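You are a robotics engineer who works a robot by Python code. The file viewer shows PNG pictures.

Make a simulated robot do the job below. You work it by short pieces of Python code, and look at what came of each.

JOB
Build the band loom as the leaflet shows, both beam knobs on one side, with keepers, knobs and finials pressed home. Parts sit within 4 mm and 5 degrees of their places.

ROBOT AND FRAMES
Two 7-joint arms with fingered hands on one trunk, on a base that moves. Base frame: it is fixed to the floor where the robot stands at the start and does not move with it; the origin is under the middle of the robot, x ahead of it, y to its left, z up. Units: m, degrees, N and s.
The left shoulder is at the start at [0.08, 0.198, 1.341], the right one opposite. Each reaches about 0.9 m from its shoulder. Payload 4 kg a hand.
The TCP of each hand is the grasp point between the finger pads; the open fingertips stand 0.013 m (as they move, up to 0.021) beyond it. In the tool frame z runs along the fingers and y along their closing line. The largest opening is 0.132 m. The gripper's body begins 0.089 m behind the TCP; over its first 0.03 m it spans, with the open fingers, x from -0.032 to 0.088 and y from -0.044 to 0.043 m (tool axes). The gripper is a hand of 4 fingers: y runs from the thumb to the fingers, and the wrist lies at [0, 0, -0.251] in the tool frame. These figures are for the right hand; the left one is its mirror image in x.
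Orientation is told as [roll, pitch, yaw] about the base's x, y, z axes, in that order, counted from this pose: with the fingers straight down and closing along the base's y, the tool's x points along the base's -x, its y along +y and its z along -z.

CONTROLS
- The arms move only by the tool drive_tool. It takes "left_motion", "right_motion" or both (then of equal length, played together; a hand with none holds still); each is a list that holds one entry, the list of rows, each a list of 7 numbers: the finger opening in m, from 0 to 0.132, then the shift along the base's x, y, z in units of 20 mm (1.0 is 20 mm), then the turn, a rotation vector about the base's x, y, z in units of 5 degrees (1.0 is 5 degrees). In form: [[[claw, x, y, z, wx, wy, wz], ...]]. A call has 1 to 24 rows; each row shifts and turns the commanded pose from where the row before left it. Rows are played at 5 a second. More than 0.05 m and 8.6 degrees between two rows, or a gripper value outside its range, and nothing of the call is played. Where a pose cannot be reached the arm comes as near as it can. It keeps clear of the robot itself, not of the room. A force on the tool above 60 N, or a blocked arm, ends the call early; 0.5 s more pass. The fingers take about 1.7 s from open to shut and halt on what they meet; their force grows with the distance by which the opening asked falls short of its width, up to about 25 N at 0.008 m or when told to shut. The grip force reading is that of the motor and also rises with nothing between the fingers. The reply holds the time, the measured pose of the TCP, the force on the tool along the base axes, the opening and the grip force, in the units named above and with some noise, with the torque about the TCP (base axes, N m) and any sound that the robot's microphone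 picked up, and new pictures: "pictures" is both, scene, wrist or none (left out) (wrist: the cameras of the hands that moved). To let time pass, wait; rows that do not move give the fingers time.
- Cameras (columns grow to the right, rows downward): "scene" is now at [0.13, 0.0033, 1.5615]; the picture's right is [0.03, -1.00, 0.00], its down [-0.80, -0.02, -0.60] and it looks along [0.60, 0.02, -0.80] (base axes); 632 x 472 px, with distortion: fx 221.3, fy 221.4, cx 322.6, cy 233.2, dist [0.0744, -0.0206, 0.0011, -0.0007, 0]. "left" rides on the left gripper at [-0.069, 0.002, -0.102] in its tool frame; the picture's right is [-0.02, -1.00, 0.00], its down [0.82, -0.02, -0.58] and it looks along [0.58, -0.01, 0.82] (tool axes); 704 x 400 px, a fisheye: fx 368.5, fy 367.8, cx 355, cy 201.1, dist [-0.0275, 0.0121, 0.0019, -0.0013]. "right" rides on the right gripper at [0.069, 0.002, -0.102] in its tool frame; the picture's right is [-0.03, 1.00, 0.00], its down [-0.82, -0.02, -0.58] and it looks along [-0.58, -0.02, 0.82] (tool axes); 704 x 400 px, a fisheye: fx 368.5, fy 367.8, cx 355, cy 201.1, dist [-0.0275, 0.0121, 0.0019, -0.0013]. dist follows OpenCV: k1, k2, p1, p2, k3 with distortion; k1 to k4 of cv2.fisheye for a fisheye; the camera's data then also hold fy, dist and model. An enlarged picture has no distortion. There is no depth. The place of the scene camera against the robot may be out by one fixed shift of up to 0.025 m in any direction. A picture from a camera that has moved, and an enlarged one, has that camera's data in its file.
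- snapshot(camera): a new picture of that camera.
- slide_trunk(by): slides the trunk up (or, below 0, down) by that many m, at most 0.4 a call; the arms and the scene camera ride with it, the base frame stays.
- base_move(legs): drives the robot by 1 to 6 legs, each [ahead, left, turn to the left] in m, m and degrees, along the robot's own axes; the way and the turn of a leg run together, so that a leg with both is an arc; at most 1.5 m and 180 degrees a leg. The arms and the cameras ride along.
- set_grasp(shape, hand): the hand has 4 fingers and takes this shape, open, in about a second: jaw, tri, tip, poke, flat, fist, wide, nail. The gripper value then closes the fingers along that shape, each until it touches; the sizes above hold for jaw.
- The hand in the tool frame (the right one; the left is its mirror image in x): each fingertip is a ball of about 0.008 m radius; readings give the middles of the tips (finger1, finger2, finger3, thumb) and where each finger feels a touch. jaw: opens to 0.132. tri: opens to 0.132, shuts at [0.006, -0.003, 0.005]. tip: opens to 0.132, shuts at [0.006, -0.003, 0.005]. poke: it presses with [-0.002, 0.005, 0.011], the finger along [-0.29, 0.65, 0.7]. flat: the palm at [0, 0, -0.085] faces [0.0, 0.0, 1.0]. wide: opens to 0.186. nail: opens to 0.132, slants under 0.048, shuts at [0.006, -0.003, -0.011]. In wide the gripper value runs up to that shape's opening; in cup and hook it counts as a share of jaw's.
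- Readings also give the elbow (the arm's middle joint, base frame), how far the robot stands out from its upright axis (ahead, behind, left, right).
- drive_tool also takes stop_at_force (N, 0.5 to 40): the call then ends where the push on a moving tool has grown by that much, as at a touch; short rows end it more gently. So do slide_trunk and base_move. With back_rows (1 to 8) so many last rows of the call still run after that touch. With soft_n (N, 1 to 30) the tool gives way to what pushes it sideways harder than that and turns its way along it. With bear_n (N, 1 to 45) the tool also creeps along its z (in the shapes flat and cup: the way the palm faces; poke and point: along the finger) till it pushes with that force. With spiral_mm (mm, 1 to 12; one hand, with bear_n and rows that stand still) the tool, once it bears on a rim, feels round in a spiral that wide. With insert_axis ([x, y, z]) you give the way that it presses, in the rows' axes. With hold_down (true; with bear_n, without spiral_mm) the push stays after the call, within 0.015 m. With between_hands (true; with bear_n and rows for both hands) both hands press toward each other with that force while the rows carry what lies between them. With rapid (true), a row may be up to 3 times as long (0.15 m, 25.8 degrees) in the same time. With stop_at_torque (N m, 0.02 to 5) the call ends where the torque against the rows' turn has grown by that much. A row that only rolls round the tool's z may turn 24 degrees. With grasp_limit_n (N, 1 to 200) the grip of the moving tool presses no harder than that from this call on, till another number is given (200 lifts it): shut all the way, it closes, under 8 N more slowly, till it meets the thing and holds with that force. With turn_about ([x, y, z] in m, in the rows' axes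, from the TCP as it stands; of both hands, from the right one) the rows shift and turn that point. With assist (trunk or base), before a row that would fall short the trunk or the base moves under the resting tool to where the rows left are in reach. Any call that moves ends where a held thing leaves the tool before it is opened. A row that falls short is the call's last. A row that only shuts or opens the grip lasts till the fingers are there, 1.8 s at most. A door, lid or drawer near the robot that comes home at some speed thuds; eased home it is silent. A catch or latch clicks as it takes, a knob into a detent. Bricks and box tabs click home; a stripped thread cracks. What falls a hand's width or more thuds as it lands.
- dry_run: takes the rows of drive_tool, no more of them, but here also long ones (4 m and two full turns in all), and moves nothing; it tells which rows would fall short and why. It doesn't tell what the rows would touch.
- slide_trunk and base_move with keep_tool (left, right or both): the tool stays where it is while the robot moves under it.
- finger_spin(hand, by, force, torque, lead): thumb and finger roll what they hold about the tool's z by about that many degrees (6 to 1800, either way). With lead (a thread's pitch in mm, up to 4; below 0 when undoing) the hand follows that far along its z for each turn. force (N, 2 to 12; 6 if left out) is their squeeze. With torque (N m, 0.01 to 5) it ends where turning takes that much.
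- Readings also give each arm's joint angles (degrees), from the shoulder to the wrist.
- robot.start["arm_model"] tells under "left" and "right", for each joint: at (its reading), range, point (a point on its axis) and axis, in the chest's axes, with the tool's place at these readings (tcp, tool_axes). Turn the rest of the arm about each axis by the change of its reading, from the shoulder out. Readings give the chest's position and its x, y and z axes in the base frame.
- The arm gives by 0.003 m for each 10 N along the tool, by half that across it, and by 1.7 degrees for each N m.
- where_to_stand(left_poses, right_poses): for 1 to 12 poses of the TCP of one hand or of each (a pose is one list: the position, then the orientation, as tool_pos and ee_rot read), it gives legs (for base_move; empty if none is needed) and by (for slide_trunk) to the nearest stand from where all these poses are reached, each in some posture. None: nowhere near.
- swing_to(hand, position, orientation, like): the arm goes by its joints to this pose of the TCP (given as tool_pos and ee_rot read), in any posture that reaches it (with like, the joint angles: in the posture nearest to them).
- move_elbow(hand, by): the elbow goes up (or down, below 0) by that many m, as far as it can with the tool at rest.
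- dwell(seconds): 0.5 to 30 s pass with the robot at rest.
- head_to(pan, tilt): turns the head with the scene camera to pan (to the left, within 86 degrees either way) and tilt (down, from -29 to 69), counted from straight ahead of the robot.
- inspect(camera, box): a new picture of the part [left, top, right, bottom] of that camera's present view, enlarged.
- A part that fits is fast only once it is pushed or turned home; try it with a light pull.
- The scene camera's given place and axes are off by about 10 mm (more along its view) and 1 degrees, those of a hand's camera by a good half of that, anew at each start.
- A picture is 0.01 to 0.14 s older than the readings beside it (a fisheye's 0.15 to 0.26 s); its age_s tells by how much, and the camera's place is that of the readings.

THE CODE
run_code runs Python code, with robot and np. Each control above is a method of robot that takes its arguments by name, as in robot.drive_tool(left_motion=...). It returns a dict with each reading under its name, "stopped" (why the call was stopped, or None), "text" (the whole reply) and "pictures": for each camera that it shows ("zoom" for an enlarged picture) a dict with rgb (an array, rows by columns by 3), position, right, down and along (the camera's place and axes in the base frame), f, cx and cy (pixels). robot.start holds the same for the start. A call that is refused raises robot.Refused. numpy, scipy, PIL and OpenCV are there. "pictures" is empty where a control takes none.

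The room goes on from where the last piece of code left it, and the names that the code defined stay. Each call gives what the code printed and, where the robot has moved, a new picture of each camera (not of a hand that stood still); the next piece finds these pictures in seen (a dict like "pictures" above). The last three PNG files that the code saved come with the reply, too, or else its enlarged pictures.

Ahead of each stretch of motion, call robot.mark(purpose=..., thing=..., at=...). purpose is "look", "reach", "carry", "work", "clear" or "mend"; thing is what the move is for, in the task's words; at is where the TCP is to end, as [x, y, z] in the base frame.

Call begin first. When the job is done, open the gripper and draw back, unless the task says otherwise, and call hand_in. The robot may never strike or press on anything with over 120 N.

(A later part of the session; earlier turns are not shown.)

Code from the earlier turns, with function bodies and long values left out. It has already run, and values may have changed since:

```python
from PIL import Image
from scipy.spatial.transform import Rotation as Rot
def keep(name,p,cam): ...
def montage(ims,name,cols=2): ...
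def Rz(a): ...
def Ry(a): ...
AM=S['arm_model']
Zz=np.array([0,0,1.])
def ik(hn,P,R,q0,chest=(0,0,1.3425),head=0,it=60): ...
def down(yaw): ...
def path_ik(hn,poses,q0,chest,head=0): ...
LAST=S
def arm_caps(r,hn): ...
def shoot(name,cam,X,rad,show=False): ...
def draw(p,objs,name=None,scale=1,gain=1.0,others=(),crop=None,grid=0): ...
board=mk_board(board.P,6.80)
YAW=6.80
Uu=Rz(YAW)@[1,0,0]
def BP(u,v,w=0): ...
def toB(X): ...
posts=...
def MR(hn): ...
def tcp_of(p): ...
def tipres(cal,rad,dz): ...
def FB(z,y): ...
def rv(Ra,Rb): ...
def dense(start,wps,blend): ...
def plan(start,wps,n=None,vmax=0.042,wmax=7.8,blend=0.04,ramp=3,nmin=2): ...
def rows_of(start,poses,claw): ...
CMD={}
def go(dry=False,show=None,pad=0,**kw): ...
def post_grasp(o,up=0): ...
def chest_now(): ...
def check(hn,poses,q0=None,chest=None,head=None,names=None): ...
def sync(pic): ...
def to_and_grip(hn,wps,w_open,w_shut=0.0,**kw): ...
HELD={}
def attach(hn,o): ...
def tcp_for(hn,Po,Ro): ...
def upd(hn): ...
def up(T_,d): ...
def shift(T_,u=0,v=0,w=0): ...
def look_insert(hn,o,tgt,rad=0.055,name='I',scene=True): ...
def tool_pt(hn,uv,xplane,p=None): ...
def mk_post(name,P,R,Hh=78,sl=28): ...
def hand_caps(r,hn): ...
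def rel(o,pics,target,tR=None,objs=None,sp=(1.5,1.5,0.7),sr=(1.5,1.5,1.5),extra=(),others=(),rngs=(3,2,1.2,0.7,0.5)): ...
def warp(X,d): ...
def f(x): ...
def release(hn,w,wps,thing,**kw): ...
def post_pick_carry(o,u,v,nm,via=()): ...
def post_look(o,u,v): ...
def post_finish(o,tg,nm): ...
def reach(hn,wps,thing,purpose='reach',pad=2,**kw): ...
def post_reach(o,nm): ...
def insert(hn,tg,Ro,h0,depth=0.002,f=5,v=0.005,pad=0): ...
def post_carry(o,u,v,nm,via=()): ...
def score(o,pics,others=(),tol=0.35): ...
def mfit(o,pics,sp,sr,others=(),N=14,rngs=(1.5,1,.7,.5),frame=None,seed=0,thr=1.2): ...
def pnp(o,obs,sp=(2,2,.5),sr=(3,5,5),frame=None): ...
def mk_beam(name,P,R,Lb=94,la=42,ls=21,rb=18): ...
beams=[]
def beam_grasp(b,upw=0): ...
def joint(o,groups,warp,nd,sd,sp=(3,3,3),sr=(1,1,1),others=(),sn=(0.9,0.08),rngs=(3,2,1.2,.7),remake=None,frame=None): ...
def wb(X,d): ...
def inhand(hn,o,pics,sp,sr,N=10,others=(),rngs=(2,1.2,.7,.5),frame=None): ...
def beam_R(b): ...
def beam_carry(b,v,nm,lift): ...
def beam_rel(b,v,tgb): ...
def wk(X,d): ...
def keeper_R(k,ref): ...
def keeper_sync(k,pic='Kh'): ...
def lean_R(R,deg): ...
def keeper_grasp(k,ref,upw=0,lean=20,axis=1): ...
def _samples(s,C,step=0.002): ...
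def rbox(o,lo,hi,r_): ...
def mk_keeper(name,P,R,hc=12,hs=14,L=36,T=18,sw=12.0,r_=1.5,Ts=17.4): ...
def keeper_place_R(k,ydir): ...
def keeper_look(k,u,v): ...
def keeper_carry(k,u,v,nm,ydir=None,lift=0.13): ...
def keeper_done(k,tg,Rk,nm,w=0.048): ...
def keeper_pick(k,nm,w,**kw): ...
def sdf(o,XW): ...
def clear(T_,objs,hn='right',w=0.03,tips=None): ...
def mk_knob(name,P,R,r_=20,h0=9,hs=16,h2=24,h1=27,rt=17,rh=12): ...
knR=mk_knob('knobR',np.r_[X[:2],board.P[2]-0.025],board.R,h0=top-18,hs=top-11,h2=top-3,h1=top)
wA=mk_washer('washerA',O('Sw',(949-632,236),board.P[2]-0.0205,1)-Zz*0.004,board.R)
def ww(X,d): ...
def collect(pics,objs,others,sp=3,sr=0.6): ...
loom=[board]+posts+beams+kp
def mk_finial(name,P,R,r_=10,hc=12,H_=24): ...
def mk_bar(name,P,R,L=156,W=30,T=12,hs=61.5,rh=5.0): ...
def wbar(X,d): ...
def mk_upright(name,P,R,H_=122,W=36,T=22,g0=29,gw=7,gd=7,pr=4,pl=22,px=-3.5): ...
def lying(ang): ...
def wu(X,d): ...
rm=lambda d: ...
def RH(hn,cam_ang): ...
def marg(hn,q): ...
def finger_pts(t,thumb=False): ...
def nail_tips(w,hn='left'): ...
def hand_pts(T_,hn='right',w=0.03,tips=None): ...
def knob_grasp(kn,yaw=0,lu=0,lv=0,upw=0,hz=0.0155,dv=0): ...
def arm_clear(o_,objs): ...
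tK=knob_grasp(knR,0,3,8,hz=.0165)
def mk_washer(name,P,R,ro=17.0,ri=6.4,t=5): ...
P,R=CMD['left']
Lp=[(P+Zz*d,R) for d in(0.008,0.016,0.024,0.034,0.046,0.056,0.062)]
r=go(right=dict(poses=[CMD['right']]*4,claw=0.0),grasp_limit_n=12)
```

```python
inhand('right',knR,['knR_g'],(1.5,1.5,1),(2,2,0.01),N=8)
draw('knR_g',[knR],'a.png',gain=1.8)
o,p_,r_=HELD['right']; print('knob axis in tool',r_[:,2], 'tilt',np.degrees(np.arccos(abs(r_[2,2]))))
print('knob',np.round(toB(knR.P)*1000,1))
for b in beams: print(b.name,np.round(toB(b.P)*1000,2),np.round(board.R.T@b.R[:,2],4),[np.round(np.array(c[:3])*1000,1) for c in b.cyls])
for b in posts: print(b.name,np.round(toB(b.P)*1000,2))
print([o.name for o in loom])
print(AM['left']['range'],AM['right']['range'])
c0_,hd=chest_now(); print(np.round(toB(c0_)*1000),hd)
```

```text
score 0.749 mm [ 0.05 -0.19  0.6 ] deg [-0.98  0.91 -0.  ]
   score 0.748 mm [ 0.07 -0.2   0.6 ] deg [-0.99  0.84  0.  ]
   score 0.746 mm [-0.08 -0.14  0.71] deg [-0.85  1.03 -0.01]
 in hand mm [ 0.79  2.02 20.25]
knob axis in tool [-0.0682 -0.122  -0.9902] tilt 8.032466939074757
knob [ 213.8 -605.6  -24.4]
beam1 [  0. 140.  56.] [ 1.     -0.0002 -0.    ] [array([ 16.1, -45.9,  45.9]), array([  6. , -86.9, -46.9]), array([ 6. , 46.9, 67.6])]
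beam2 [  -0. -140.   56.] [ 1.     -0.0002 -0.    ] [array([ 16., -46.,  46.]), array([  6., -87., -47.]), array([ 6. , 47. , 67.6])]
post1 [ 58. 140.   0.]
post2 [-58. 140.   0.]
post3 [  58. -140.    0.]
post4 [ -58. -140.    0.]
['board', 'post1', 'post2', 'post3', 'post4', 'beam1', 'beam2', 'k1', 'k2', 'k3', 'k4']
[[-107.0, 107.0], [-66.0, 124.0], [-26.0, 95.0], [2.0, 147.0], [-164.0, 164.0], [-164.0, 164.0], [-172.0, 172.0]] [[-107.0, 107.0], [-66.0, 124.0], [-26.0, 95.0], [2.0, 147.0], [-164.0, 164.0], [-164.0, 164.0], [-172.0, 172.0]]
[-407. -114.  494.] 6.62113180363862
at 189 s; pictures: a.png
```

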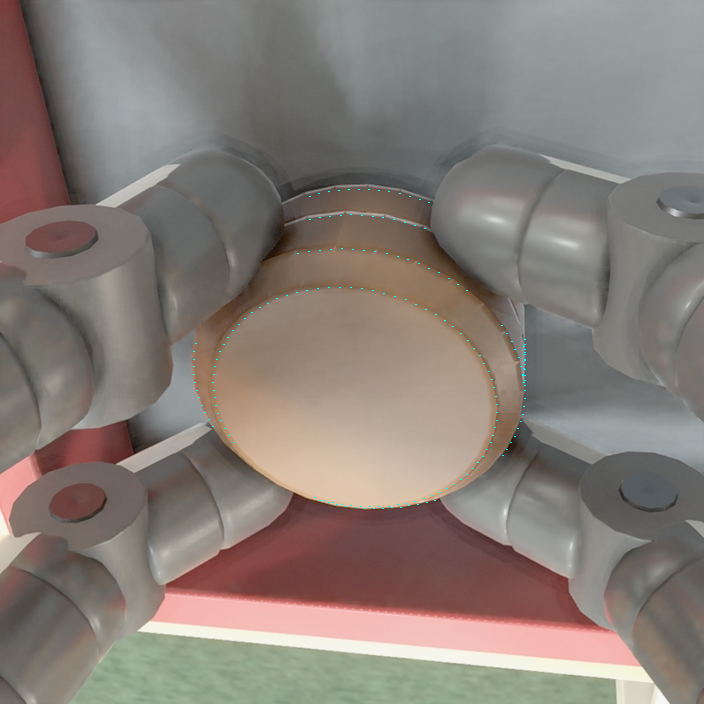

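```python
def RHo(hn,ang):
    """object (z pointing back at the robot) orientation for hand roll ang"""
    R=RH(hn,ang); o,p_,r_=HELD[hn]; a=R@r_[:,2]; ax=np.cross(a,-Uu); s=np.linalg.norm(ax)
    return Rot.from_rotvec(ax/max(s,1e-9)*np.arcsin(min(1,s))).as_matrix()@R@r_
def LP(u,v,ang,w=0.056): return (BP(u,v,w),RH('left',ang))
def seqL(a1,a2):
    return [('up',(CMD['left'][0]+Zz*0.06,CMD['left'][1])),
     ('preR',LP(-0.115,-0.14,a1)),('inR',LP(-0.069,-0.14,a1)),('backR',LP(-0.11,-0.14,a1)),
     ('mid',(BP(-0.07,0.05,0.16),board.R@Ry(45)@board.R.T@RH('left',-20))),
     ('overB',(BP(0.06,0.253,0.12),down(YAW-0))),('B',(BP(0.065,0.253,-0.024),down(YAW-0))),('overB',(BP(0.05,0.253,0.10),down(YAW))),
     ('mid',(BP(-0.09,0.22,0.13),board.R@Ry(40)@board.R.T@RH('left',a2/2))),
     ('preL',LP(-0.115,0.14,a2)),('inL',LP(-0.069,0.14,a2)),('backL',LP(-0.11,0.14,a2)),
     ('mid',(BP(-0.08,0.22,0.08),board.R@Ry(45)@board.R.T@RH('left',a2/2))),
     ('K',(BP(-0.039,0.224,-0.005),down(YAW))),]
print(np.round(RH('left',0),2),np.round(board.R@Ry(90)@board.R.T@RH('left',0),2),np.round(down(YAW),2))
c0_,hd0=chest_now()
import itertools
res=[]
for uc,vc,zc in itertools.product((-0.58,-0.61,-0.64),(-0.02,0.02),(1.19,1.23,1.27)):
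    c1=BP(uc,vc,0); c1[2]=zc
    for a1 in(-20,-45):
        sq=seqL(a1,-20)[1:]
        st=(CMD['left'][0]+Zz*0.1-c0_+c1,CMD['left'][1])
        o=path_ik('left',[st]+[s[1] for s in sq],LAST['left_joint angles'],c1,YAW)
        print(uc,vc,zc,a1,'worst',[int(round(a[2]*1000)) for a in o],'marg',[int(marg('left',a[0])) for a in o])
```

```text
[[ 0.   -0.12  0.99]
 [ 0.    0.99  0.12]
 [-1.    0.    0.  ]] [[-0.99 -0.12  0.  ]
 [-0.12  0.99  0.  ]
 [-0.    0.   -1.  ]] [[-0.99 -0.12  0.  ]
 [-0.12  0.99  0.  ]
 [ 0.    0.   -1.  ]]
-0.58 -0.02 1.19 -20 worst [0, 0, 0, 0, 0, 0, 0, 0, 0, 0, 0, 0, 0, 0] marg [24, 9, 13, 10, 1, 4, 19, 3, 22, 3, 10, 4, 28, 1]
-0.58 -0.02 1.19 -45 worst [0, 0, 0, 0, 0, 0, 0, 0, 0, 0, 0, 0, 0, 0] marg [24, 34, 37, 34, 1, 4, 19, 3, 22, 3, 10, 4, 28, 1]
-0.58 -0.02 1.23 -20 worst [0, 0, 0, 0, 0, 0, 0, 0, 0, 0, 0, 0, 0, 0] marg [24, 3, 6, 3, 4, 5, 23, 9, 19, 13, 21, 14, 29, 12]
-0.58 -0.02 1.23 -45 worst [0, 0, 0, 0, 0, 0, 0, 0, 0, 0, 0, 0, 0, 0] marg [24, 28, 31, 28, 6, 5, 23, 9, 19, 13, 21, 14, 29, 12]
-0.58 -0.02 1.27 -20 worst [0, 0, 0, 0, 0, 0, 0, 0, 0, 0, 0, 0, 0, 0] marg [24, 1, 3, 1, 31, 11, 32, 9, 25, 12, 19, 13, 23, 4]
-0.58 -0.02 1.27 -45 worst [0, 0, 0, 0, 0, 0, 0, 0, 0, 0, 0, 0, 0, 0] marg [24, 21, 24, 21, 12, 6, 20, 10, 15, 17, 26, 17, 28, 19]
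-0.58 0.02 1.19 -20 worst [0, 0, 0, 0, 0, 0, 0, 0, 0, 0, 0, 0, 0, 0] marg [24, 7, 9, 7, 2, 2, 20, 4, 21, 6, 13, 7, 30, 1]
-0.58 0.02 1.19 -45 worst [0, 0, 0, 0, 0, 0, 0, 0, 0, 0, 0, 0, 0, 0] marg [24, 31, 34, 32, 4, 2, 20, 4, 21, 6, 13, 7, 30, 1]
-0.58 0.02 1.23 -20 worst [0, 0, 0, 0, 0, 0, 0, 0, 0, 0, 0, 0, 0, 0] marg [24, 1, 3, 1, 7, 4, 22, 7, 19, 17, 24, 18, 29, 13]
-0.58 0.02 1.23 -45 worst [0, 0, 0, 0, 0, 0, 0, 0, 0, 0, 0, 0, 0, 0] marg [24, 25, 28, 26, 9, 4, 22, 7, 19, 17, 24, 18, 29, 13]
-0.58 0.02 1.27 -20 worst [0, 0, 0, 0, 0, 0, 0, 0, 0, 0, 0, 0, 0, 0] marg [24, 1, 3, 1, 15, 2, 26, 1, 15, 12, 18, 13, 14, 1]
-0.58 0.02 1.27 -45 worst [0, 0, 0, 0, 0, 0, 0, 0, 0, 0, 0, 0, 0, 0] marg [24, 19, 21, 19, 14, 8, 22, 12, 18, 14, 25, 15, 25, 20]
-0.61 -0.02 1.19 -20 worst [0, 0, 0, 0, 0, 0, 0, 0, 0, 0, 0, 0, 0, 0] marg [24, 12, 15, 12, 1, 2, 19, 5, 10, 17, 25, 18, 20, 12]
-0.61 -0.02 1.19 -45 worst [0, 0, 0, 0, 0, 0, 0, 0, 0, 0, 0, 0, 0, 0] marg [24, 37, 40, 37, 3, 3, 19, 5, 11, 16, 25, 17, 21, 11]
-0.61 -0.02 1.23 -20 worst [0, 0, 0, 0, 0, 0, 0, 0, 0, 0, 0, 0, 0, 0] marg [24, 6, 8, 6, 6, 2, 16, 5, 11, 23, 29, 24, 18, 16]
-0.61 -0.02 1.23 -45 worst [0, 0, 0, 0, 0, 0, 0, 0, 0, 0, 0, 0, 0, 0] marg [24, 30, 33, 31, 9, 3, 17, 7, 13, 22, 30, 24, 20, 18]
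-0.61 -0.02 1.27 -20 worst [0, 0, 0, 0, 0, 0, 0, 0, 0, 0, 0, 0, 0, 0] marg [24, 1, 3, 1, 20, 10, 21, 14, 26, 22, 31, 23, 34, 21]
-0.61 -0.02 1.27 -45 worst [0, 0, 0, 0, 0, 0, 0, 0, 0, 0, 0, 0, 0, 0] marg [24, 23, 26, 24, 14, 6, 17, 10, 19, 24, 33, 24, 28, 25]
-0.61 0.02 1.19 -20 worst [0, 0, 0, 0, 0, 0, 0, 0, 0, 0, 0, 0, 0, 0] marg [24, 9, 11, 9, 5, 1, 18, 3, 11, 18, 26, 19, 21, 11]
-0.61 0.02 1.19 -45 worst [0, 0, 0, 0, 0, 0, 0, 0, 0, 0, 0, 0, 0, 0] marg [24, 34, 36, 34, 7, 2, 18, 4, 11, 18, 26, 19, 21, 12]
-0.61 0.02 1.23 -20 worst [0, 0, 0, 0, 0, 0, 0, 0, 0, 0, 0, 0, 0, 0] marg [24, 3, 5, 3, 9, 3, 17, 6, 14, 25, 32, 26, 21, 17]
-0.61 0.02 1.23 -45 worst [0, 0, 0, 0, 0, 0, 0, 0, 0, 0, 0, 0, 0, 0] marg [24, 27, 29, 28, 11, 4, 19, 8, 16, 24, 32, 24, 24, 19]
-0.61 0.02 1.27 -20 worst [0, 0, 0, 0, 0, 0, 0, 0, 0, 0, 0, 0, 0, 0] marg [24, 1, 2, 1, 32, 13, 35, 11, 24, 18, 24, 18, 25, 5]
-0.61 0.02 1.27 -45 worst [0, 0, 0, 0, 0, 0, 0, 0, 0, 0, 0, 0, 0, 0] marg [24, 21, 22, 21, 16, 7, 19, 11, 21, 21, 31, 22, 28, 25]
-0.64 -0.02 1.19 -20 worst [0, 0, 0, 0, 0, 0, 0, 0, 0, 0, 0, 0, 0, 0] marg [24, 14, 17, 15, 5, 4, 15, 5, 6, 24, 32, 25, 13, 13]
-0.64 -0.02 1.19 -45 worst [0, 0, 0, 0, 0, 0, 0, 0, 0, 0, 0, 0, 0, 0] marg [24, 39, 41, 39, 7, 5, 16, 6, 8, 26, 33, 26, 16, 15]
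-0.64 -0.02 1.23 -20 worst [0, 0, 0, 0, 0, 0, 0, 0, 0, 0, 0, 0, 0, 0] marg [24, 8, 10, 8, 10, 4, 15, 7, 12, 26, 32, 26, 17, 17]
-0.64 -0.02 1.23 -45 worst [0, 0, 0, 0, 0, 0, 0, 0, 0, 0, 0, 0, 0, 0] marg [24, 32, 34, 33, 12, 5, 16, 8, 14, 27, 33, 28, 20, 19]
-0.64 -0.02 1.27 -20 worst [0, 0, 0, 0, 0, 0, 0, 0, 0, 0, 0, 0, 0, 0] marg [24, 1, 2, 1, 14, 5, 14, 7, 14, 31, 36, 31, 20, 18]
-0.64 -0.02 1.27 -45 worst [0, 0, 0, 0, 0, 0, 0, 0, 0, 0, 0, 0, 0, 0] marg [24, 25, 27, 26, 16, 6, 15, 9, 17, 31, 36, 32, 23, 21]
-0.64 0.02 1.19 -20 worst [0, 0, 0, 0, 0, 0, 0, 0, 0, 0, 0, 0, 0, 0] marg [24, 11, 13, 11, 9, 4, 16, 5, 8, 28, 34, 28, 15, 14]
-0.64 0.02 1.19 -45 worst [0, 0, 0, 0, 0, 0, 0, 0, 0, 0, 0, 0, 0, 0] marg [24, 36, 37, 36, 11, 4, 17, 6, 10, 26, 35, 27, 18, 16]
-0.64 0.02 1.23 -20 worst [0, 0, 0, 0, 0, 0, 0, 0, 0, 0, 0, 0, 0, 0] marg [24, 4, 6, 5, 12, 4, 16, 7, 14, 29, 35, 30, 20, 18]
-0.64 0.02 1.23 -45 worst [0, 0, 0, 0, 0, 0, 0, 0, 0, 0, 0, 0, 0, 0] marg [24, 29, 31, 29, 14, 5, 16, 8, 16, 30, 37, 31, 23, 21]
-0.64 0.02 1.27 -20 worst [0, 0, 0, 0, 0, 0, 0, 0, 0, 0, 0, 0, 0, 0] marg [24, 1, 2, 1, 33, 14, 20, 19, 39, 27, 34, 27, 42, 20]
-0.64 0.02 1.27 -45 worst [0, 0, 0, 0, 0, 0, 0, 0, 0, 0, 0, 0, 0, 0] marg [24, 22, 23, 22, 18, 7, 15, 10, 21, 28, 36, 29, 26, 23]
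at 189 s; pictures: none, as the robot has not moved
```

```python
cG=BP(-0.61,0.0,0); cG[2]=1.24
def toF(T_,c1=cG,h1=YAW):
    c,hd=chest_now(); Rr=Rz(hd-h1); return (c+Rr@(T_[0]-c1),Rr@T_[1])
for ang in(-100,-90,-70,-45,-20,0):
    Ro=RHo('right',ang)
    wait=tcp_for('right',BP(-0.13,-0.35,0.075),Ro); pre=tcp_for('right',BP(-0.115,-0.14,0.056),Ro); ins=tcp_for('right',BP(-0.072,-0.14,0.056),Ro)
    st=[up(CMD['right'],0.07)]+[toF(t) for t in(wait,pre,ins)]
    print(ang); check('right',st)
```

```text
-100
   0 [ 26.  47.   9.  41. 138. 110.  28.] err 0.0 worst 0.1 elbow [ 0.52 -0.27  1.23]
   1 [ 15. -22. -25. 146. 163.   2.  28.] err 91.9 worst 91.9 elbow [ 0.1  -0.15  1.11]
   2 [-17. -26. -13. 135.  80.  17. 100.] err 0.1 worst 73.2 elbow [ 0.11 -0.24  1.1 ]
   3 [-14. -19. -12. 131.  96.  13.  85.] err 0.1 worst 0.1 elbow [ 0.15 -0.21  1.09]
-90
   0 [ 26.  47.   9.  41. 138. 110.  28.] err 0.0 worst 0.1 elbow [ 0.52 -0.27  1.23]
   1 [ 14. -22. -25. 146. 163.   2.  18.] err 96.7 worst 96.7 elbow [ 0.1  -0.15  1.11]
   2 [-15. -27. -13. 136.  85.  13.  87.] err 0.2 worst 78.0 elbow [ 0.11 -0.23  1.1 ]
   3 [-12. -20. -11. 131. 107.  10.  67.] err 0.2 worst 0.2 elbow [ 0.15 -0.21  1.09]
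-70
   0 [ 26.  47.   9.  41. 138. 110.  28.] err 0.0 worst 0.1 elbow [ 0.52 -0.27  1.23]
   1 [ 54.  -8. -23. 138. 106. -70. 105.] err 0.1 worst 88.9 elbow [ 0.2  -0.12  1.08]
   2 [-12. -21. -25. 144. 108.   7.  47.] err 0.2 worst 0.2 elbow [ 0.1  -0.22  1.11]
   3 [ -9. -13. -25. 139. 149.   8.   7.] err 0.2 worst 0.2 elbow [ 0.14 -0.21  1.09]
-45
   0 [ 26.  47.   9.  41. 138. 110.  28.] err 0.0 worst 0.1 elbow [ 0.52 -0.27  1.23]
   1 [ 13. -21. -25. 146. 163.   5. -29.] err 112.8 worst 112.8 elbow [ 0.1  -0.16  1.11]
   2 [-10. -21. -25. 146. 163.   9. -33.] err 1.1 worst 94.1 elbow [ 0.1  -0.22  1.11]
   3 [ -9. -13. -25. 141. 163.  13. -35.] err 5.5 worst 5.5 elbow [ 0.14 -0.21  1.09]
-20
   0 [ 26.  47.   9.  41. 138. 110.  28.] err 0.0 worst 0.1 elbow [ 0.52 -0.27  1.23]
   1 [ 12. -20. -25. 146. 163.   8. -57.] err 115.9 worst 115.9 elbow [ 0.1  -0.16  1.11]
   2 [-10. -21. -25. 146. 163.  12. -59.] err 11.2 worst 97.6 elbow [ 0.11 -0.22  1.11]
   3 [-10. -13. -25. 144. 163.  21. -64.] err 7.7 worst 7.7 elbow [ 0.15 -0.21  1.09]
0
   0 [ 26.  47.   9.  41. 138. 110.  28.] err 0.0 worst 0.1 elbow [ 0.52 -0.27  1.23]
   1 [ 54. -59.  68.  90. 101. -73.  33.] err 0.0 worst 70.8 elbow [ 0.2  -0.12  1.16]
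   2 [-10. -62.  47. 111. -15. -12. 112.] err 0.2 worst 0.2 elbow [ 0.1  -0.22  1.16]
   3 [ -8. -57.  54. 101.  -2. -14.  99.] err 0.1 worst 0.1 elbow [ 0.14 -0.2   1.15]
at 189 s; pictures: none, as the robot has not moved
```

```python
print('left'); check('left',[up(CMD['left'],0.06)]+[toF(t) for t in(LP(-0.15,-0.14,-30),LP(-0.069,-0.14,-30),LP(-0.069,0.14,-30))])
def allsol(hn,T_,c,hd,N=60,seed=0):
    rng=np.random.default_rng(seed); lim=np.array(AM[hn]['range']); out=[]
    for k in range(N):
        q,e,pts=ik(hn,T_[0],T_[1],rng.uniform(lim[:,0]*0.8,lim[:,1]*0.8),c,hd,it=120)
        if e<5e-4: out.append((marg(hn,q),q,pts))
    out.sort(key=lambda a:-a[0]); return out
for ang in(-90,-45,0):
    Ro=RHo('right',ang); ins=tcp_for('right',BP(-0.10,-0.14,0.056),Ro)
    print('ang',ang)
    for m,q,pts in allsol('right',ins,cG,YAW)[:40:3]: print('  ',int(m),np.round(q),np.round(toB(pts[3])*1000))
```

```text
left
   0 [  -4.   21.   51.   29.   45. -126.  130.] err 0.0 worst 0.0 elbow [0.44 0.23 1.23]
   1 [-69. -18.  44.  75. -62. -82. 162.] err 0.0 worst 0.2 elbow [0.23 0.17 1.11]
   2 [-58. -10.  42.  68. -65. -69. 157.] err 0.0 worst 0.0 elbow [0.26 0.15 1.12]
   3 [-15. -51.  53.  95. -62. -19. 130.] err 0.0 worst 0.1 elbow [0.12 0.23 1.13]
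ang -90
   27 [-14. -39.  15. 120. -94. -12. -82.] [-667. -232.   29.]
   26 [-14. -40.  17. 119. -94. -12. -81.] [-667. -232.   30.]
   24 [-14. -41.  20. 117. -97. -12. -78.] [-667. -232.   33.]
   21 [-14. -33.   4. 126. -86. -12. -89.] [-667. -232.   22.]
   19 [-14. -47.  29. 112.  68.  12. 105.] [-667. -232.   42.]
   15 [-14. -28.  -6. 131.  92.  12.  81.] [-667. -232.   19.]
   14 [-14. -26.  -9. 133. -82. -12. -94.] [-667. -232.   19.]
   13 [-14. -25. -11. 134. -82. -12. -94.] [-667. -232.   18.]
   12 [-14. -25. -12. 134.  92.  12.  80.] [-667. -232.   18.]
   12 [-14. -24. -12. 134.  92.  12.  80.] [-667. -232.   18.]
   12 [-14. -24. -12. 135. -82. -12. -94.] [-667. -232.   18.]
   12 [-14. -24. -12. 135.  92.  12.  80.] [-667. -232.   18.]
   11 [ -14.  -54.   41.  103. -120.  -14.  -54.] [-666. -231.   58.]
   7 [ -14.  -58.   48.   99. -126.  -15.  -47.] [-664. -231.   68.]
ang -45
   23 [ -8. -40.  17. 123.  -3.  -9. 142.] [-673. -219.   32.]
   18 [ -8. -35.   7. 129.  -2. -10. 142.] [-672. -219.   25.]
   16 [ -8. -50.  33. 113.  -5.  -5. 142.] [-673. -219.   49.]
   10 [ -8. -27.  -8. 137.  -0. -11. 141.] [-672. -218.   20.]
   8 [ -8. -58.  45. 105. 141.   1.  -7.] [-673. -219.   67.]
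   6 [  -8.  -59.   47.  104.  -72.   -1. -153.] [-672. -219.   70.]
   6 [  -8.  -59.   48.  104.  -80.   -1. -145.] [-672. -219.   71.]
   6 [  -8.  -60.   49.  103. -110.   -1. -115.] [-672. -219.   72.]
   5 [ -8. -60.  49. 103.  70.   1.  65.] [-672. -219.   72.]
   5 [ -8. -60.  49. 103.  60.   1.  75.] [-672. -218.   72.]
   5 [ -8. -61.  50. 102.  53.   1.  81.] [-672. -219.   74.]
   4 [  -8.  -62.   52.  101. -159.   -1.  -65.] [-672. -218.   77.]
   2 [  -8.  -62.   53.  100. -162.   -2.  -62.] [-672. -218.   78.]
   1 [ -8. -65.  56.  98.  13.   3. 121.] [-671. -218.   84.]
ang 0
   22 [ -9. -43.  23. 124.  -3. -21. 103.] [-670. -221.   36.]
   20 [-10. -46.  27. 122.  -4. -20. 104.] [-670. -222.   40.]
   16 [-10. -37.  12. 131.  -2. -23. 103.] [-669. -221.   26.]
   12 [ -9. -53.  39. 115.  -6. -16. 104.] [-672. -221.   56.]
   9 [-10. -56.  43. 112.  -8. -15. 106.] [-672. -222.   63.]
   3 [ -9. -63.  52. 106. -11. -12. 107.] [-672. -222.   79.]
   3 [ -9. -63.  53. 105. -11. -11. 107.] [-672. -222.   80.]
   2 [ -9. -63.  53. 105. -11. -11. 107.] [-672. -221.   80.]
   2 [ -9. -63.  53. 105. -11. -11. 107.] [-672. -221.   80.]
   1 [-10. -65.  56. 103. -15. -10. 110.] [-672. -222.   85.]
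   1 [-10. -65.  56. 103. 160.  10. -75.] [-672. -222.   85.]
   1 [-10. -61.  50. 107. 163.  13. -79.] [-672. -222.   74.]
   1 [-10. -65.  56. 103. -15. -10. 110.] [-672. -222.   85.]
   1 [-10. -65.  56. 103. -15. -10. 110.] [-672. -222.   85.]
at 189 s; pictures: none, as the robot has not moved
```

```python
for uc,vc,zc in [(-0.61,0.0,1.30),(-0.61,0.0,1.35),(-0.61,0.0,1.406),(-0.66,0.0,1.35),(-0.66,0.0,1.406),(-0.61,0.08,1.24),(-0.61,0.08,1.30),(-0.64,0.08,1.35),(-0.61,-0.11,1.30),(-0.61,-0.11,1.406)]:
    c1=BP(uc,vc,0); c1[2]=zc; print('stand',uc,vc,zc)
    for a1 in(-45,-75):
        sq=seqL(a1,-30)[1:]
        o=path_ik('left',[(CMD['left'][0]+Zz*0.1-c0_+c1,CMD['left'][1])]+[s[1] for s in sq],LAST['left_joint angles'],c1,YAW)
        print('  L',a1,'worst',max(int(round(a[2]*1000)) for a in o),'marg',[int(marg('left',a[0])) for a in o],'qR',np.round(o[2][0]),'qL',np.round(o[10][0]))
    for ang in(-120,-90,-45,0):
        Ro=RHo('right',ang)
        pre=tcp_for('right',BP(-0.115,-0.14,0.056),Ro); ins=tcp_for('right',BP(-0.072,-0.14,0.056),Ro); wait=tcp_for('right',BP(-0.11,-0.33,0.08),Ro)
        o=path_ik('right',[(CMD['right'][0]+Zz*0.07-c0_+c1,CMD['right'][1]),wait,pre,ins],LAST['right_joint angles'],c1,YAW)
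        print('  R',ang,'worst',[int(round(a[2]*1000)) for a in o],'marg',[int(marg('right',a[0])) for a in o],np.round(o[1][0]),np.round(o[-1][0]))
```

```text
[24, 43, 48, 43, 20, 10, 19, 14, 23, 23, 34, 25, 31, 28] qR [-58.  -7.  36.  61. -71. -68. 124.] qL [-15. -26.   9. 112. -68. -18. 137.]
  R -120 worst [0, 53, 37, 35] marg [25, 2, 1, 1] [ 41. -12. -23. 128. 112. -48. 127.] [ -4. -19. -12. 121. 163.  -7.  50.]
  R -90 worst [0, 56, 21, 19] marg [25, 2, 1, 1] [ 45. -10. -24. 128. 111. -56. 104.] [ -5. -19. -12. 121. 163.  -7.  20.]
  R -45 worst [0, 19, 3, 1] marg [25, 14, 1, 1] [ 48. -51.  57.  81. 112. -65.  58.] [ -8. -22.  -7. 122. 163.   0. -28.]
  R 0 worst [0, 1, 0, 0] marg [25, 4, 7, 8] [ 47. -62.  73.  75. 105. -63.  16.] [ -8. -58.  56.  88. 101.   1. -11.]
stand -0.61 0.0 1.35
  L -45 worst 1 marg [24, 7, 8, 8, 24, 11, 16, 15, 19, 1, 5, 1, 21, 20] qR [-58.  -2.  27.  56. -76. -69. 163.] qL [-15. -15. -11. 113. -97. -18. 167.]
  L -75 worst 1 marg [24, 37, 38, 37, 26, 13, 16, 16, 21, 1, 5, 1, 21, 20] qR [-58.  -2.  29.  55. -76. -69. 134.] qL [-15. -15. -11. 113. -97. -18. 167.]
  R -120 worst [0, 50, 42, 41] marg [25, 2, 1, 1] [ 41. -11. -24. 118. 122. -50. 115.] [ -2. -18. -12. 112. 163. -17.  54.]
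  R -90 worst [0, 43, 26, 25] marg [25, 2, 1, 1] [ 45.  -9. -23. 118. 119. -58.  93.] [ -3. -18. -12. 111. 163. -17.  25.]
  R -45 worst [0, 3, 7, 6] marg [25, 11, 1, 1] [ 48. -55.  70.  59. 121. -68.  43.] [ -6. -19. -12. 115. 163. -10. -23.]
  R 0 worst [0, 0, 5, 1] marg [25, 2, 1, 10] [ 47. -63.  82.  55. 114. -64.   1.] [ -8. -21.  -9. 118. 153.   3. -65.]
stand -0.61 0.0 1.406
  L -45 worst 273 marg [24, 1, 1, 1, 26, 28, 12, 1, 1, 1, 1, 1, 1, 1] qR [-58.  19. -12.  68. -80. -69. 171.] qL [ 21.  45. -25.   3. 163. -99. -74.]
  L -75 worst 273 marg [24, 25, 24, 25, 32, 14, 12, 1, 1, 1, 1, 1, 1, 1] qR [-58.   6.  20.  45. -82. -71. 147.] qL [ 21.  45. -25.   3. 163. -99. -74.]
  R -120 worst [0, 43, 49, 48] marg [25, 2, 1, 1] [ 41.  -8. -23. 105. 133. -55. 103.] [  0. -11. -19. 104. 163. -26.  58.]
  R -90 worst [0, 40, 33, 32] marg [25, 2, 1, 1] [ 45.  -6. -24. 105. 128. -62.  81.] [ -0. -15. -12. 100. 163. -27.  29.]
  R -45 worst [0, 0, 14, 12] marg [25, 15, 1, 1] [ 48. -51.  79.  31. 132. -73.  28.] [ -3. -16. -12. 102. 163. -21. -19.]
  R 0 worst [0, 0, 10, 8] marg [25, 24, 1, 1] [ 47. -41.  44.  74. 112. -63.   4.] [ -6. -17. -12. 108. 163.  -8. -69.]
stand -0.66 0.0 1.35
  L -45 worst 274 marg [24, 9, 8, 9, 27, 13, 10, 1, 1, 1, 1, 1, 1, 1] qR [-52.   7.  22.  52. -80. -62. 163.] qL [ 17.  53. -25.   3. 163. -92. -73.]
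  L -75 worst 274 marg [24, 38, 38, 38, 29, 13, 10, 1, 1, 1, 1, 1, 1, 1] qR [-52.   6.  24.  51. -81. -62. 134.] qL [ 17.  53. -25.   3. 163. -92. -73.]
  R -120 worst [0, 46, 39, 38] marg [25, 3, 1, 1] [ 33.  -5. -23. 113. 122. -41. 111.] [ -3. -10. -12. 106. 163. -14.  53.]
  R -90 worst [0, 38, 23, 22] marg [25, 4, 1, 1] [ 37.  -4. -22. 112. 117. -49.  89.] [ -3. -10. -12. 106. 163. -14.  23.]
  R -45 worst [0, 0, 3, 1] marg [25, 6, 1, 1] [ 40. -53.  89.  31. 129. -61.  30.] [ -6. -10. -12. 108. 163.  -8. -24.]
  R 0 worst [0, 0, 0, 0] marg [25, 1, 5, 1] [ 39. -58.  94.  35. 118. -55.  -8.] [ -6. -37.  40.  82. 162.  -2. -71.]
stand -0.66 0.0 1.406
  L -45 worst 47 marg [24, 1, 1, 1, 36, 13, 10, 13, 25, 1, 1, 1, 38, 23] qR [-52.  25. -12.  61. -84. -62. 171.] qL [ -13.   -7.   -8.   97. -102.  -17.  171.]
  L -75 worst 47 marg [24, 25, 22, 25, 34, 13, 10, 13, 25, 1, 1, 1, 38, 23] qR [-52.  15.  13.  40. -88. -65. 149.] qL [ -13.   -7.   -8.   97. -102.  -17.  171.]
  R -120 worst [0, 39, 47, 46] marg [25, 4, 1, 1] [ 33.  -3. -22.  99. 135. -47.  97.] [ -1.  -4. -19.  99. 163. -23.  57.]
  R -90 worst [0, 35, 31, 30] marg [25, 3, 1, 1] [ 37.  -1. -23.  99. 129. -53.  76.] [ -1.  -7. -12.  94. 163. -25.  28.]
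  R -45 worst [0, 0, 10, 9] marg [25, 18, 1, 1] [ 40. -42.  77.  25. 134. -65.  24.] [ -3.  -8. -12.  96. 163. -19. -19.]
  R 0 worst [0, 0, 5, 4] marg [25, 31, 1, 1] [ 39. -35.  45.  67. 111. -54.   1.] [ -6.  -9. -12. 102. 163.  -6. -70.]
stand -0.61 0.08 1.24
  L -45 worst 0 marg [24, 21, 22, 21, 17, 6, 20, 10, 21, 30, 37, 31, 29, 18] qR [-63.   7.  36.  52. -66. -75. 150.] qL [-33. -28.  25. 108. -57. -42. 134.]
  L -75 worst 0 marg [24, 38, 43, 39, 19, 7, 21, 11, 24, 30, 37, 31, 32, 17] qR [-63.   6.  38.  51. -67. -75. 120.] qL [-33. -27.  23. 109. -57. -42. 134.]
  R -120 worst [0, 97, 0, 0] marg [25, 2, 6, 1] [ 54.  -1. -24. 131. 105. -63. 151.] [  7. -14. -25. 137.  89.  -7. 126.]
  R -90 worst [0, 106, 0, 0] marg [25, 2, 1, 1] [ 56.   1. -23. 130. 107. -70. 126.] [ 12. -13. -25. 137.  87. -18. 104.]
  R -45 worst [0, 140, 122, 44] marg [25, 1, 1, 1] [ 19. -13. -25. 137. 163.   1. -26.] [ -1. -14. -25. 141. 163.   9. -33.]
  R 0 worst [0, 141, 123, 44] marg [25, 1, 1, 1] [ 17. -11. -25. 146. 163.  26. -88.] [ -2. -13. -25. 146. 163.  25. -86.]
stand -0.61 0.08 1.3
  L -45 worst 0 marg [24, 10, 11, 10, 22, 10, 19, 14, 25, 14, 20, 15, 30, 26] qR [-63.  11.  28.  46. -71. -75. 161.] qL [-33. -27.  21. 100. -73. -39. 152.]
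  L -75 worst 0 marg [24, 38, 40, 39, 24, 12, 21, 16, 27, 15, 20, 15, 32, 25] qR [-63.  10.  30.  45. -72. -75. 131.] qL [-33. -26.  19. 101. -73. -39. 151.]
  R -120 worst [0, 84, 0, 0] marg [25, 2, 5, 6] [ 54.  -2. -24. 121. 113. -63. 137.] [  7. -16. -19. 123. 152. -14.  66.]
  R -90 worst [0, 87, 0, 0] marg [25, 2, 2, 3] [ 57.   1. -24. 120. 114. -71. 112.] [ 12. -14. -23. 125. 123. -21.  67.]
  R -45 worst [0, 97, 0, 0] marg [25, 2, 1, 1] [ 58.   3. -23. 121. 110. -78.  77.] [ 17. -12. -25. 130.  96. -28.  54.]
  R 0 worst [0, 3, 0, 0] marg [25, 2, 1, 7] [ 58. -56.  93.  44. 111. -76.  14.] [ 16. -59.  60.  84.  97. -26.   4.]
stand -0.64 0.08 1.35
  L -45 worst 272 marg [24, 1, 1, 2, 39, 18, 9, 1, 1, 1, 1, 1, 1, 1] qR [-60.  26.   7.  43. -78. -72. 171.] qL [-38.  75. -25.   3. -67. -68. 171.]
  L -75 worst 272 marg [24, 30, 28, 30, 31, 10, 9, 1, 1, 1, 1, 1, 1, 1] qR [-60.  23.  17.  34. -79. -72. 144.] qL [-38.  75. -25.   3. -67. -68. 171.]
  R -120 worst [0, 68, 2, 3] marg [25, 2, 1, 1] [ 49.   2. -24. 108. 119. -59. 124.] [  7. -13. -12. 105. 163. -21.  58.]
  R -90 worst [0, 67, 0, 0] marg [25, 2, 2, 3] [ 52.   4. -24. 107. 118. -66. 100.] [ 10.  -7. -22. 111. 144. -25.  48.]
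  R -45 worst [0, 72, 0, 0] marg [25, 2, 1, 1] [ 54.   6. -24. 109. 112. -72.  65.] [ 14.  -7. -24. 116. 114. -27.  34.]
  R 0 worst [0, 0, 0, 0] marg [25, 3, 1, 9] [ 53. -45.  92.  25. 116. -71.   0.] [ 14. -56.  73.  57. 126. -27. -26.]
stand -0.61 -0.11 1.3
  L -45 worst 0 marg [24, 23, 26, 23, 12, 5, 13, 7, 14, 30, 35, 30, 21, 21] qR [-47. -23.  34.  82. -72. -55. 145.] qL [ 14. -31.  18. 107.  80. -17. -11.]
  L -75 worst 0 marg [24, 36, 42, 37, 14, 5, 14, 8, 16, 30, 35, 31, 24, 23] qR [-47. -24.  36.  80. -73. -55. 116.] qL [ 14. -30.  17. 107.  80. -17. -11.]
  R -120 worst [0, 8, 90, 86] marg [25, 1, 1, 11] [  8. -20. -25. 134. 143. -14.  75.] [-42.  -8. -14. 112.  66.  49. 115.]
  R -90 worst [0, 0, 74, 70] marg [25, 6, 1, 12] [ 15. -60.  50.  91. 137. -28.  56.] [-38. -10. -14. 115.  69.  40.  87.]
  R -45 worst [0, 0, 0, 0] marg [25, 1, 13, 14] [ 20. -65.  58.  89. 116. -34.  35.] [-35. -13. -12. 119.  87.  32.  30.]
  R 0 worst [0, 0, 0, 0] marg [25, 1, 8, 14] [ 19. -65.  56.  97.  93. -30.  11.] [-36. -52.  61.  78.  85.  33. -10.]
stand -0.61 -0.11 1.406
  L -45 worst 252 marg [24, 1, 1, 1, 23, 8, 10, 1, 1, 1, 1, 1, 1, 1] qR [-47. -12.  20.  67. -88. -57. 170.] qL [  33.   46.  -25.    3.  163. -102.  -72.]
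  L -75 worst 252 marg [24, 30, 31, 30, 25, 8, 10, 1, 1, 1, 1, 1, 1, 1] qR [-47. -13.  23.  65. -88. -57. 141.] qL [  33.   46.  -25.    3.  163. -102.  -72.]
  R -120 worst [0, 6, 102, 99] marg [25, 1, 1, 1] [ 11. -21. -12. 105. 163. -33.  63.] [-13.  -9. -18. 106. 163. -16.  53.]
  R -90 worst [0, 0, 86, 83] marg [25, 12, 1, 1] [ 15. -28.   2.  98. 152. -36.  45.] [-14.  -9. -19. 106. 163. -16.  23.]
  R -45 worst [0, 1, 66, 63] marg [25, 11, 1, 1] [ 20. -20. -15. 111. 127. -37.  24.] [-16.  -9. -20. 108. 163. -11. -23.]
  R 0 worst [0, 0, 0, 0] marg [25, 12, 13, 13] [ 19. -23. -12. 116. -88.  31. 160.] [-36. -10. -12. 103.  72.  34.   4.]
at 189 s; pictures: none, as the robot has not moved
```

```python
def pitchR(R,deg): return board.R@Ry(deg)@board.R.T@R
def yawR(R,deg): return Rz(deg)@R
for uc,vc,zc in [(-0.61,-0.114,1.20),(-0.61,-0.114,1.24),(-0.61,-0.114,1.28),(-0.63,-0.114,1.22),(-0.61,-0.16,1.24),(-0.61,-0.07,1.22)]:
    c1=BP(uc,vc,0); c1[2]=zc; print('stand',uc,vc,zc)
    for a1,a2 in((-30,0),(-45,-30)):
        sq=seqL(a1,a2)[1:]
        o=path_ik('left',[(CMD['left'][0]+Zz*0.1-c0_+c1,CMD['left'][1])]+[s[1] for s in sq],LAST['left_joint angles'],c1,YAW)
        print('  L',a1,'worst',max(int(round(a[2]*1000)) for a in o),'marg',[int(marg('left',a[0])) for a in o],'qR',np.round(o[2][0]),'qL',np.round(o[10][0]),'qB',np.round(o[6][0]))
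    for ang in(-90,-60,-30,0):
        Ro=RHo('right',ang)
        pre=tcp_for('right',BP(-0.115,-0.14,0.056),Ro); ins=tcp_for('right',BP(-0.072,-0.14,0.056),Ro); wait=(BP(-0.04,-0.40,0.13),yawR(pitchR(RH('right',ang/2),50),0))
        o=path_ik('right',[(CMD['right'][0]+Zz*0.07-c0_+c1,CMD['right'][1]),wait,pre,ins],LAST['right_joint angles'],c1,YAW)
        print('  R',ang,'worst',[int(round(a[2]*1000)) for a in o],'marg',[int(marg('right',a[0])) for a in o],np.round(o[1][0]),np.round(o[-1][0]))
```

```text
stand -0.61 -0.114 1.2
  L -30 worst 0 marg [24, 27, 32, 28, 1, 5, 19, 8, 7, 21, 27, 21, 15, 17] qR [-47. -27.  44.  93. -57. -58. 140.] qL [ 15. -39.  35. 114.  46. -29.  61.] qB [  16.   58.   22.   21.   45. -126.  119.]
  L -45 worst 0 marg [24, 33, 38, 33, 1, 5, 19, 8, 12, 20, 28, 21, 20, 15] qR [-47. -27.  45.  92. -57. -58. 125.] qL [ 15. -34.  27. 118.  44. -30.  34.] qB [  16.   58.   22.   21.   45. -126.  119.]
  R -90 worst [0, 0, 0, 0] marg [25, 24, 18, 22] [  15.   -6.   71.   83.  136.  140. -107.] [-39. -17.   2. 124.  95.  42.  55.]
  R -60 worst [0, 0, 0, 0] marg [25, 22, 17, 22] [  15.   -7.   73.   82.  137.  138. -121.] [-37. -20.   7. 125. 107.  39.  16.]
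  R -30 worst [0, 0, 0, 0] marg [25, 20, 17, 23] [  15.   -8.   75.   80.  138.  137. -135.] [-36. -24.  14. 124. 117.  42. -25.]
  R 0 worst [0, 0, 0, 0] marg [25, 18, 19, 25] [  15.  -10.   77.   79.  139.  136. -149.] [-37. -27.  22. 121. 120.  49. -62.]
stand -0.61 -0.114 1.24
  L -30 worst 0 marg [24, 20, 24, 20, 2, 4, 15, 7, 6, 20, 25, 20, 12, 17] qR [-47. -26.  39.  89. -63. -56. 147.] qL [ 15. -41.  36. 106.  59. -22.  43.] qB [  16.   57.   20.   18.   39. -117.  113.]
  L -45 worst 0 marg [24, 34, 39, 34, 3, 4, 15, 7, 10, 24, 29, 24, 17, 19] qR [-47. -26.  40.  89. -63. -56. 133.] qL [ 15. -37.  29. 110.  56. -23.  17.] qB [  16.   57.   20.   18.   39. -117.  113.]
  R -90 worst [0, 0, 0, 0] marg [25, 23, 13, 13] [  15.   -8.   63.   89.  141.  133. -103.] [-39. -10. -12. 125.  85.  41.  67.]
  R -60 worst [0, 0, 0, 0] marg [25, 22, 21, 26] [  15.   -9.   65.   88.  142.  132. -117.] [-37. -19.   2. 121.  97.  36.  29.]
  R -30 worst [0, 0, 0, 0] marg [25, 21, 21, 27] [  15.  -11.   67.   86.  142.  131. -132.] [-36. -23.  10. 120. 109.  37. -13.]
  R 0 worst [0, 0, 0, 0] marg [25, 20, 23, 29] [  15.  -12.   69.   85.  143.  129. -146.] [-37. -26.  18. 118. 114.  43. -51.]
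stand -0.61 -0.114 1.28
  L -30 worst 0 marg [24, 12, 16, 13, 8, 3, 13, 6, 7, 23, 27, 23, 11, 15] qR [-47. -24.  35.  86. -69. -55. 155.] qL [ 15. -38.  31. 102.  77. -18.  23.] qB [  16.   59.   14.   15.   34. -108.  109.]
  L -45 worst 0 marg [24, 27, 31, 27, 9, 4, 13, 7, 11, 26, 31, 27, 17, 18] qR [-47. -24.  36.  85. -69. -55. 141.] qL [ 15. -34.  24. 107.  72. -19.  -2.] qB [  16.   59.   14.   16.   35. -108.  109.]
  R -90 worst [0, 0, 7, 0] marg [25, 18, 9, 9] [ 15. -10.  56.  93. 146. 125. -99.] [-39.  -8. -16. 120.  74.  41.  81.]
  R -60 worst [0, 0, 3, 0] marg [25, 17, 9, 10] [  15.  -11.   58.   92.  146.  124. -113.] [-37. -10. -16. 123.  85.  34.  44.]
  R -30 worst [0, 0, 0, 0] marg [25, 17, 26, 31] [  15.  -13.   60.   91.  147.  123. -128.] [-36. -22.   6. 115.  99.  34.   1.]
  R 0 worst [0, 0, 0, 0] marg [25, 16, 28, 33] [  15.  -14.   62.   89.  147.  122. -142.] [-37. -25.  14. 114. 107.  39. -39.]
stand -0.63 -0.114 1.22
  L -30 worst 0 marg [24, 26, 30, 26, 1, 6, 15, 7, 5, 21, 26, 21, 10, 14] qR [-44. -23.  41.  89. -59. -54. 141.] qL [ 14. -39.  40. 104.  49. -24.  55.] qB [  15.   74.    0.   18.   37. -112.  111.]
  L -45 worst 0 marg [24, 36, 42, 36, 2, 6, 15, 7, 9, 25, 31, 25, 15, 15] qR [-44. -24.  41.  88. -60. -54. 127.] qL [ 14. -35.  33. 108.  47. -25.  28.] qB [  15.   74.    0.   18.   37. -112.  111.]
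  R -90 worst [0, 0, 0, 0] marg [25, 24, 21, 24] [  14.   -3.   64.   84.  139.  134. -103.] [-36. -12.  -2. 121.  93.  38.  60.]
  R -60 worst [0, 0, 0, 0] marg [25, 23, 22, 27] [  14.   -4.   66.   82.  140.  133. -118.] [-34. -18.   7. 119. 106.  35.  20.]
  R -30 worst [0, 0, 0, 0] marg [25, 23, 22, 28] [  14.   -5.   68.   81.  141.  132. -132.] [-33. -22.  14. 118. 118.  37. -22.]
  R 0 worst [0, 0, 0, 0] marg [25, 22, 24, 30] [  14.   -6.   70.   79.  142.  131. -146.] [-34. -24.  22. 116. 121.  44. -59.]
stand -0.61 -0.16 1.24
  L -30 worst 0 marg [24, 23, 29, 24, 1, 5, 15, 7, 6, 20, 26, 20, 11, 16] qR [-40. -30.  37.  97. -62. -49. 143.] qL [ 26. -40.  40. 101.  76. -33.  33.] qB [  20.   69.    5.   17.   36. -111.  106.]
  L -45 worst 0 marg [24, 29, 34, 29, 1, 5, 15, 7, 10, 24, 30, 24, 17, 18] qR [-40. -31.  38.  96. -62. -49. 128.] qL [ 26. -36.  33. 106.  74. -34.   6.] qB [  20.   69.    5.   17.   36. -111.  106.]
  R -90 worst [0, 0, 0, 0] marg [25, 28, 27, 27] [  7. -10.  65.  91. 136. 133. -98.] [-47. -12.   2. 113.  81.  49.  65.]
  R -60 worst [0, 0, 0, 0] marg [25, 27, 28, 31] [   7.  -12.   67.   89.  137.  131. -112.] [-45. -16.   6. 114.  91.  45.  29.]
  R -30 worst [0, 0, 0, 0] marg [25, 26, 28, 33] [   7.  -13.   69.   88.  138.  130. -127.] [-44. -19.  13. 114. 101.  46. -10.]
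  R 0 worst [0, 0, 0, 0] marg [25, 24, 30, 35] [   7.  -14.   71.   86.  139.  129. -141.] [-45. -22.  21. 112. 105.  51. -48.]
stand -0.61 -0.07 1.22
  L -30 worst 0 marg [24, 21, 24, 21, 2, 3, 17, 6, 8, 17, 24, 17, 16, 19] qR [-52. -21.  43.  83. -61. -62. 147.] qL [  4. -42.  36. 111.  18. -18.  81.] qB [  12.   51.   29.   20.   43. -124.  121.]
  L -45 worst 0 marg [24, 35, 39, 36, 3, 4, 17, 7, 12, 21, 28, 21, 21, 19] qR [-52. -21.  44.  83. -61. -62. 133.] qL [  4. -37.  29. 115.  17. -20.  53.] qB [  12.   51.   29.   20.   44. -124.  122.]
  R -90 worst [0, 0, 16, 0] marg [25, 21, 11, 15] [  22.   -4.   65.   84.  143.  137. -109.] [-30. -15. -11. 131.  97.  31.  62.]
  R -60 worst [0, 0, 12, 0] marg [25, 20, 8, 13] [  22.   -5.   67.   83.  144.  135. -124.] [-27. -17.  -9. 133. 115.  28.  17.]
  R -30 worst [0, 0, 4, 0] marg [25, 19, 7, 12] [  22.   -6.   69.   81.  145.  134. -138.] [-26. -18.  -5. 134. 130.  32. -29.]
  R 0 worst [0, 0, 0, 0] marg [25, 18, 16, 23] [  22.   -8.   71.   80.  145.  133. -152.] [-27. -30.  19. 124. 131.  38. -64.]
at 189 s; pictures: none, as the robot has not moved
```

```python
cG=BP(-0.605,-0.10,0); cG[2]=1.23
Ro=RHo('right',-30); preK=tcp_for('right',BP(-0.115,-0.14,0.056),Ro); insK=tcp_for('right',BP(-0.072,-0.14,0.056),Ro)
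q0=np.array(LAST['right_joint angles'])
for wp in[(-0.03,-0.40,0.07),(-0.08,-0.36,0.07),(-0.05,-0.36,0.07)]:
  for pit,yw,ang in[(35,0,-30),(20,15,-30),(10,25,-30),(35,15,-45),(20,25,-60)]:
    wait=(BP(*wp),yawR(pitchR(RH('right',ang),pit),yw))
    o=path_ik('right',[up(CMD['right'],0.07)]+[toF(t,cG) for t in (wait,preK,insK)],q0,c0_,hd0)
    qs=[q0]+[a[0] for a in o]
    print(wp,pit,yw,ang,'worst',[int(round(a[2]*1000)) for a in o],'marg',[int(marg('right',a[0])) for a in o],np.round(o[1][0]),np.round(o[-1][0]),int(sum(abs(b-a).max() for a,b in zip(qs,qs[1:]))))
```

```text
(-0.03, -0.4, 0.07) 35 0 -30 worst [0, 0, 6, 0] marg [25, 1, 7, 12] [  19.   -4.   24.  119.  163.  104. -105.] [-33. -14. -11. 134. 116.  37. -19.] 256
(-0.03, -0.4, 0.07) 20 15 -30 worst [0, 76, 71, 0] marg [25, 1, 6, 11] [  18.   21.  -20.  146.  163.  110. -112.] [-33. -12. -14. 136. 116.  37. -19.] 271
(-0.03, -0.4, 0.07) 10 25 -30 worst [0, 132, 119, 0] marg [25, 1, 5, 9] [  19.   23.  -19.  146.  163.  117. -118.] [-33. -11. -16. 137. 116.  37. -19.] 282
(-0.03, -0.4, 0.07) 35 15 -45 worst [0, 26, 32, 0] marg [25, 1, 7, 12] [  24.   27.  -19.  139.  163.  125. -110.] [-33. -14. -11. 134. 116.  37. -19.] 266
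(-0.03, -0.4, 0.07) 20 25 -60 worst [0, 97, 92, 0] marg [25, 1, 6, 11] [  24.   29.  -21.  143.  163.  130. -100.] [-33. -13. -13. 135. 116.  37. -19.] 247
(-0.08, -0.36, 0.07) 35 0 -30 worst [0, 0, 0, 0] marg [25, 2, 14, 20] [  14.  -28.   46.  117.  162.   98. -100.] [-33. -21.   4. 127. 115.  36. -18.] 247
(-0.08, -0.36, 0.07) 20 15 -30 worst [0, 66, 59, 0] marg [25, 1, 8, 12] [  14.    1.   -2.  146.  163.  105. -108.] [-33. -14. -10. 134. 116.  37. -19.] 262
(-0.08, -0.36, 0.07) 10 25 -30 worst [0, 120, 100, 0] marg [25, 1, 6, 11] [  12.    2.    0.  146.  163.  106. -110.] [-33. -12. -14. 136. 116.  37. -19.] 265
(-0.08, -0.36, 0.07) 35 15 -45 worst [0, 16, 23, 0] marg [25, 1, 9, 14] [  22.   14.  -11.  146.  163.  126. -108.] [-33. -16.  -7. 132. 116.  37. -19.] 263
(-0.08, -0.36, 0.07) 20 25 -60 worst [0, 86, 79, 0] marg [25, 1, 8, 12] [ 21.  14.  -8. 146. 163. 129. -98.] [-33. -14. -11. 134. 116.  37. -19.] 241
(-0.05, -0.36, 0.07) 35 0 -30 worst [0, 0, 0, 0] marg [25, 2, 16, 22] [ 13. -22.  46. 112. 161.  97. -99.] [-33. -23.   7. 125. 114.  36. -17.] 245
(-0.05, -0.36, 0.07) 20 15 -30 worst [0, 64, 57, 0] marg [25, 1, 7, 11] [  13.    9.  -11.  146.  163.  102. -106.] [-33. -13. -13. 135. 116.  37. -19.] 258
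(-0.05, -0.36, 0.07) 10 25 -30 worst [0, 119, 100, 0] marg [25, 1, 5, 10] [  10.    8.   -8.  146.  163.  101. -107.] [-33. -11. -16. 137. 116.  37. -19.] 259
(-0.05, -0.36, 0.07) 35 15 -45 worst [0, 17, 22, 0] marg [25, 1, 8, 13] [  20.   18.  -12.  141.  163.  122. -106.] [-33. -15.  -9. 134. 116.  37. -19.] 258
(-0.05, -0.36, 0.07) 20 25 -60 worst [0, 88, 78, 0] marg [25, 1, 7, 11] [ 19.  23. -19. 146. 163. 126. -95.] [-33. -13. -13. 135. 116.  37. -19.] 236
at 189 s; pictures: none, as the robot has not moved
```

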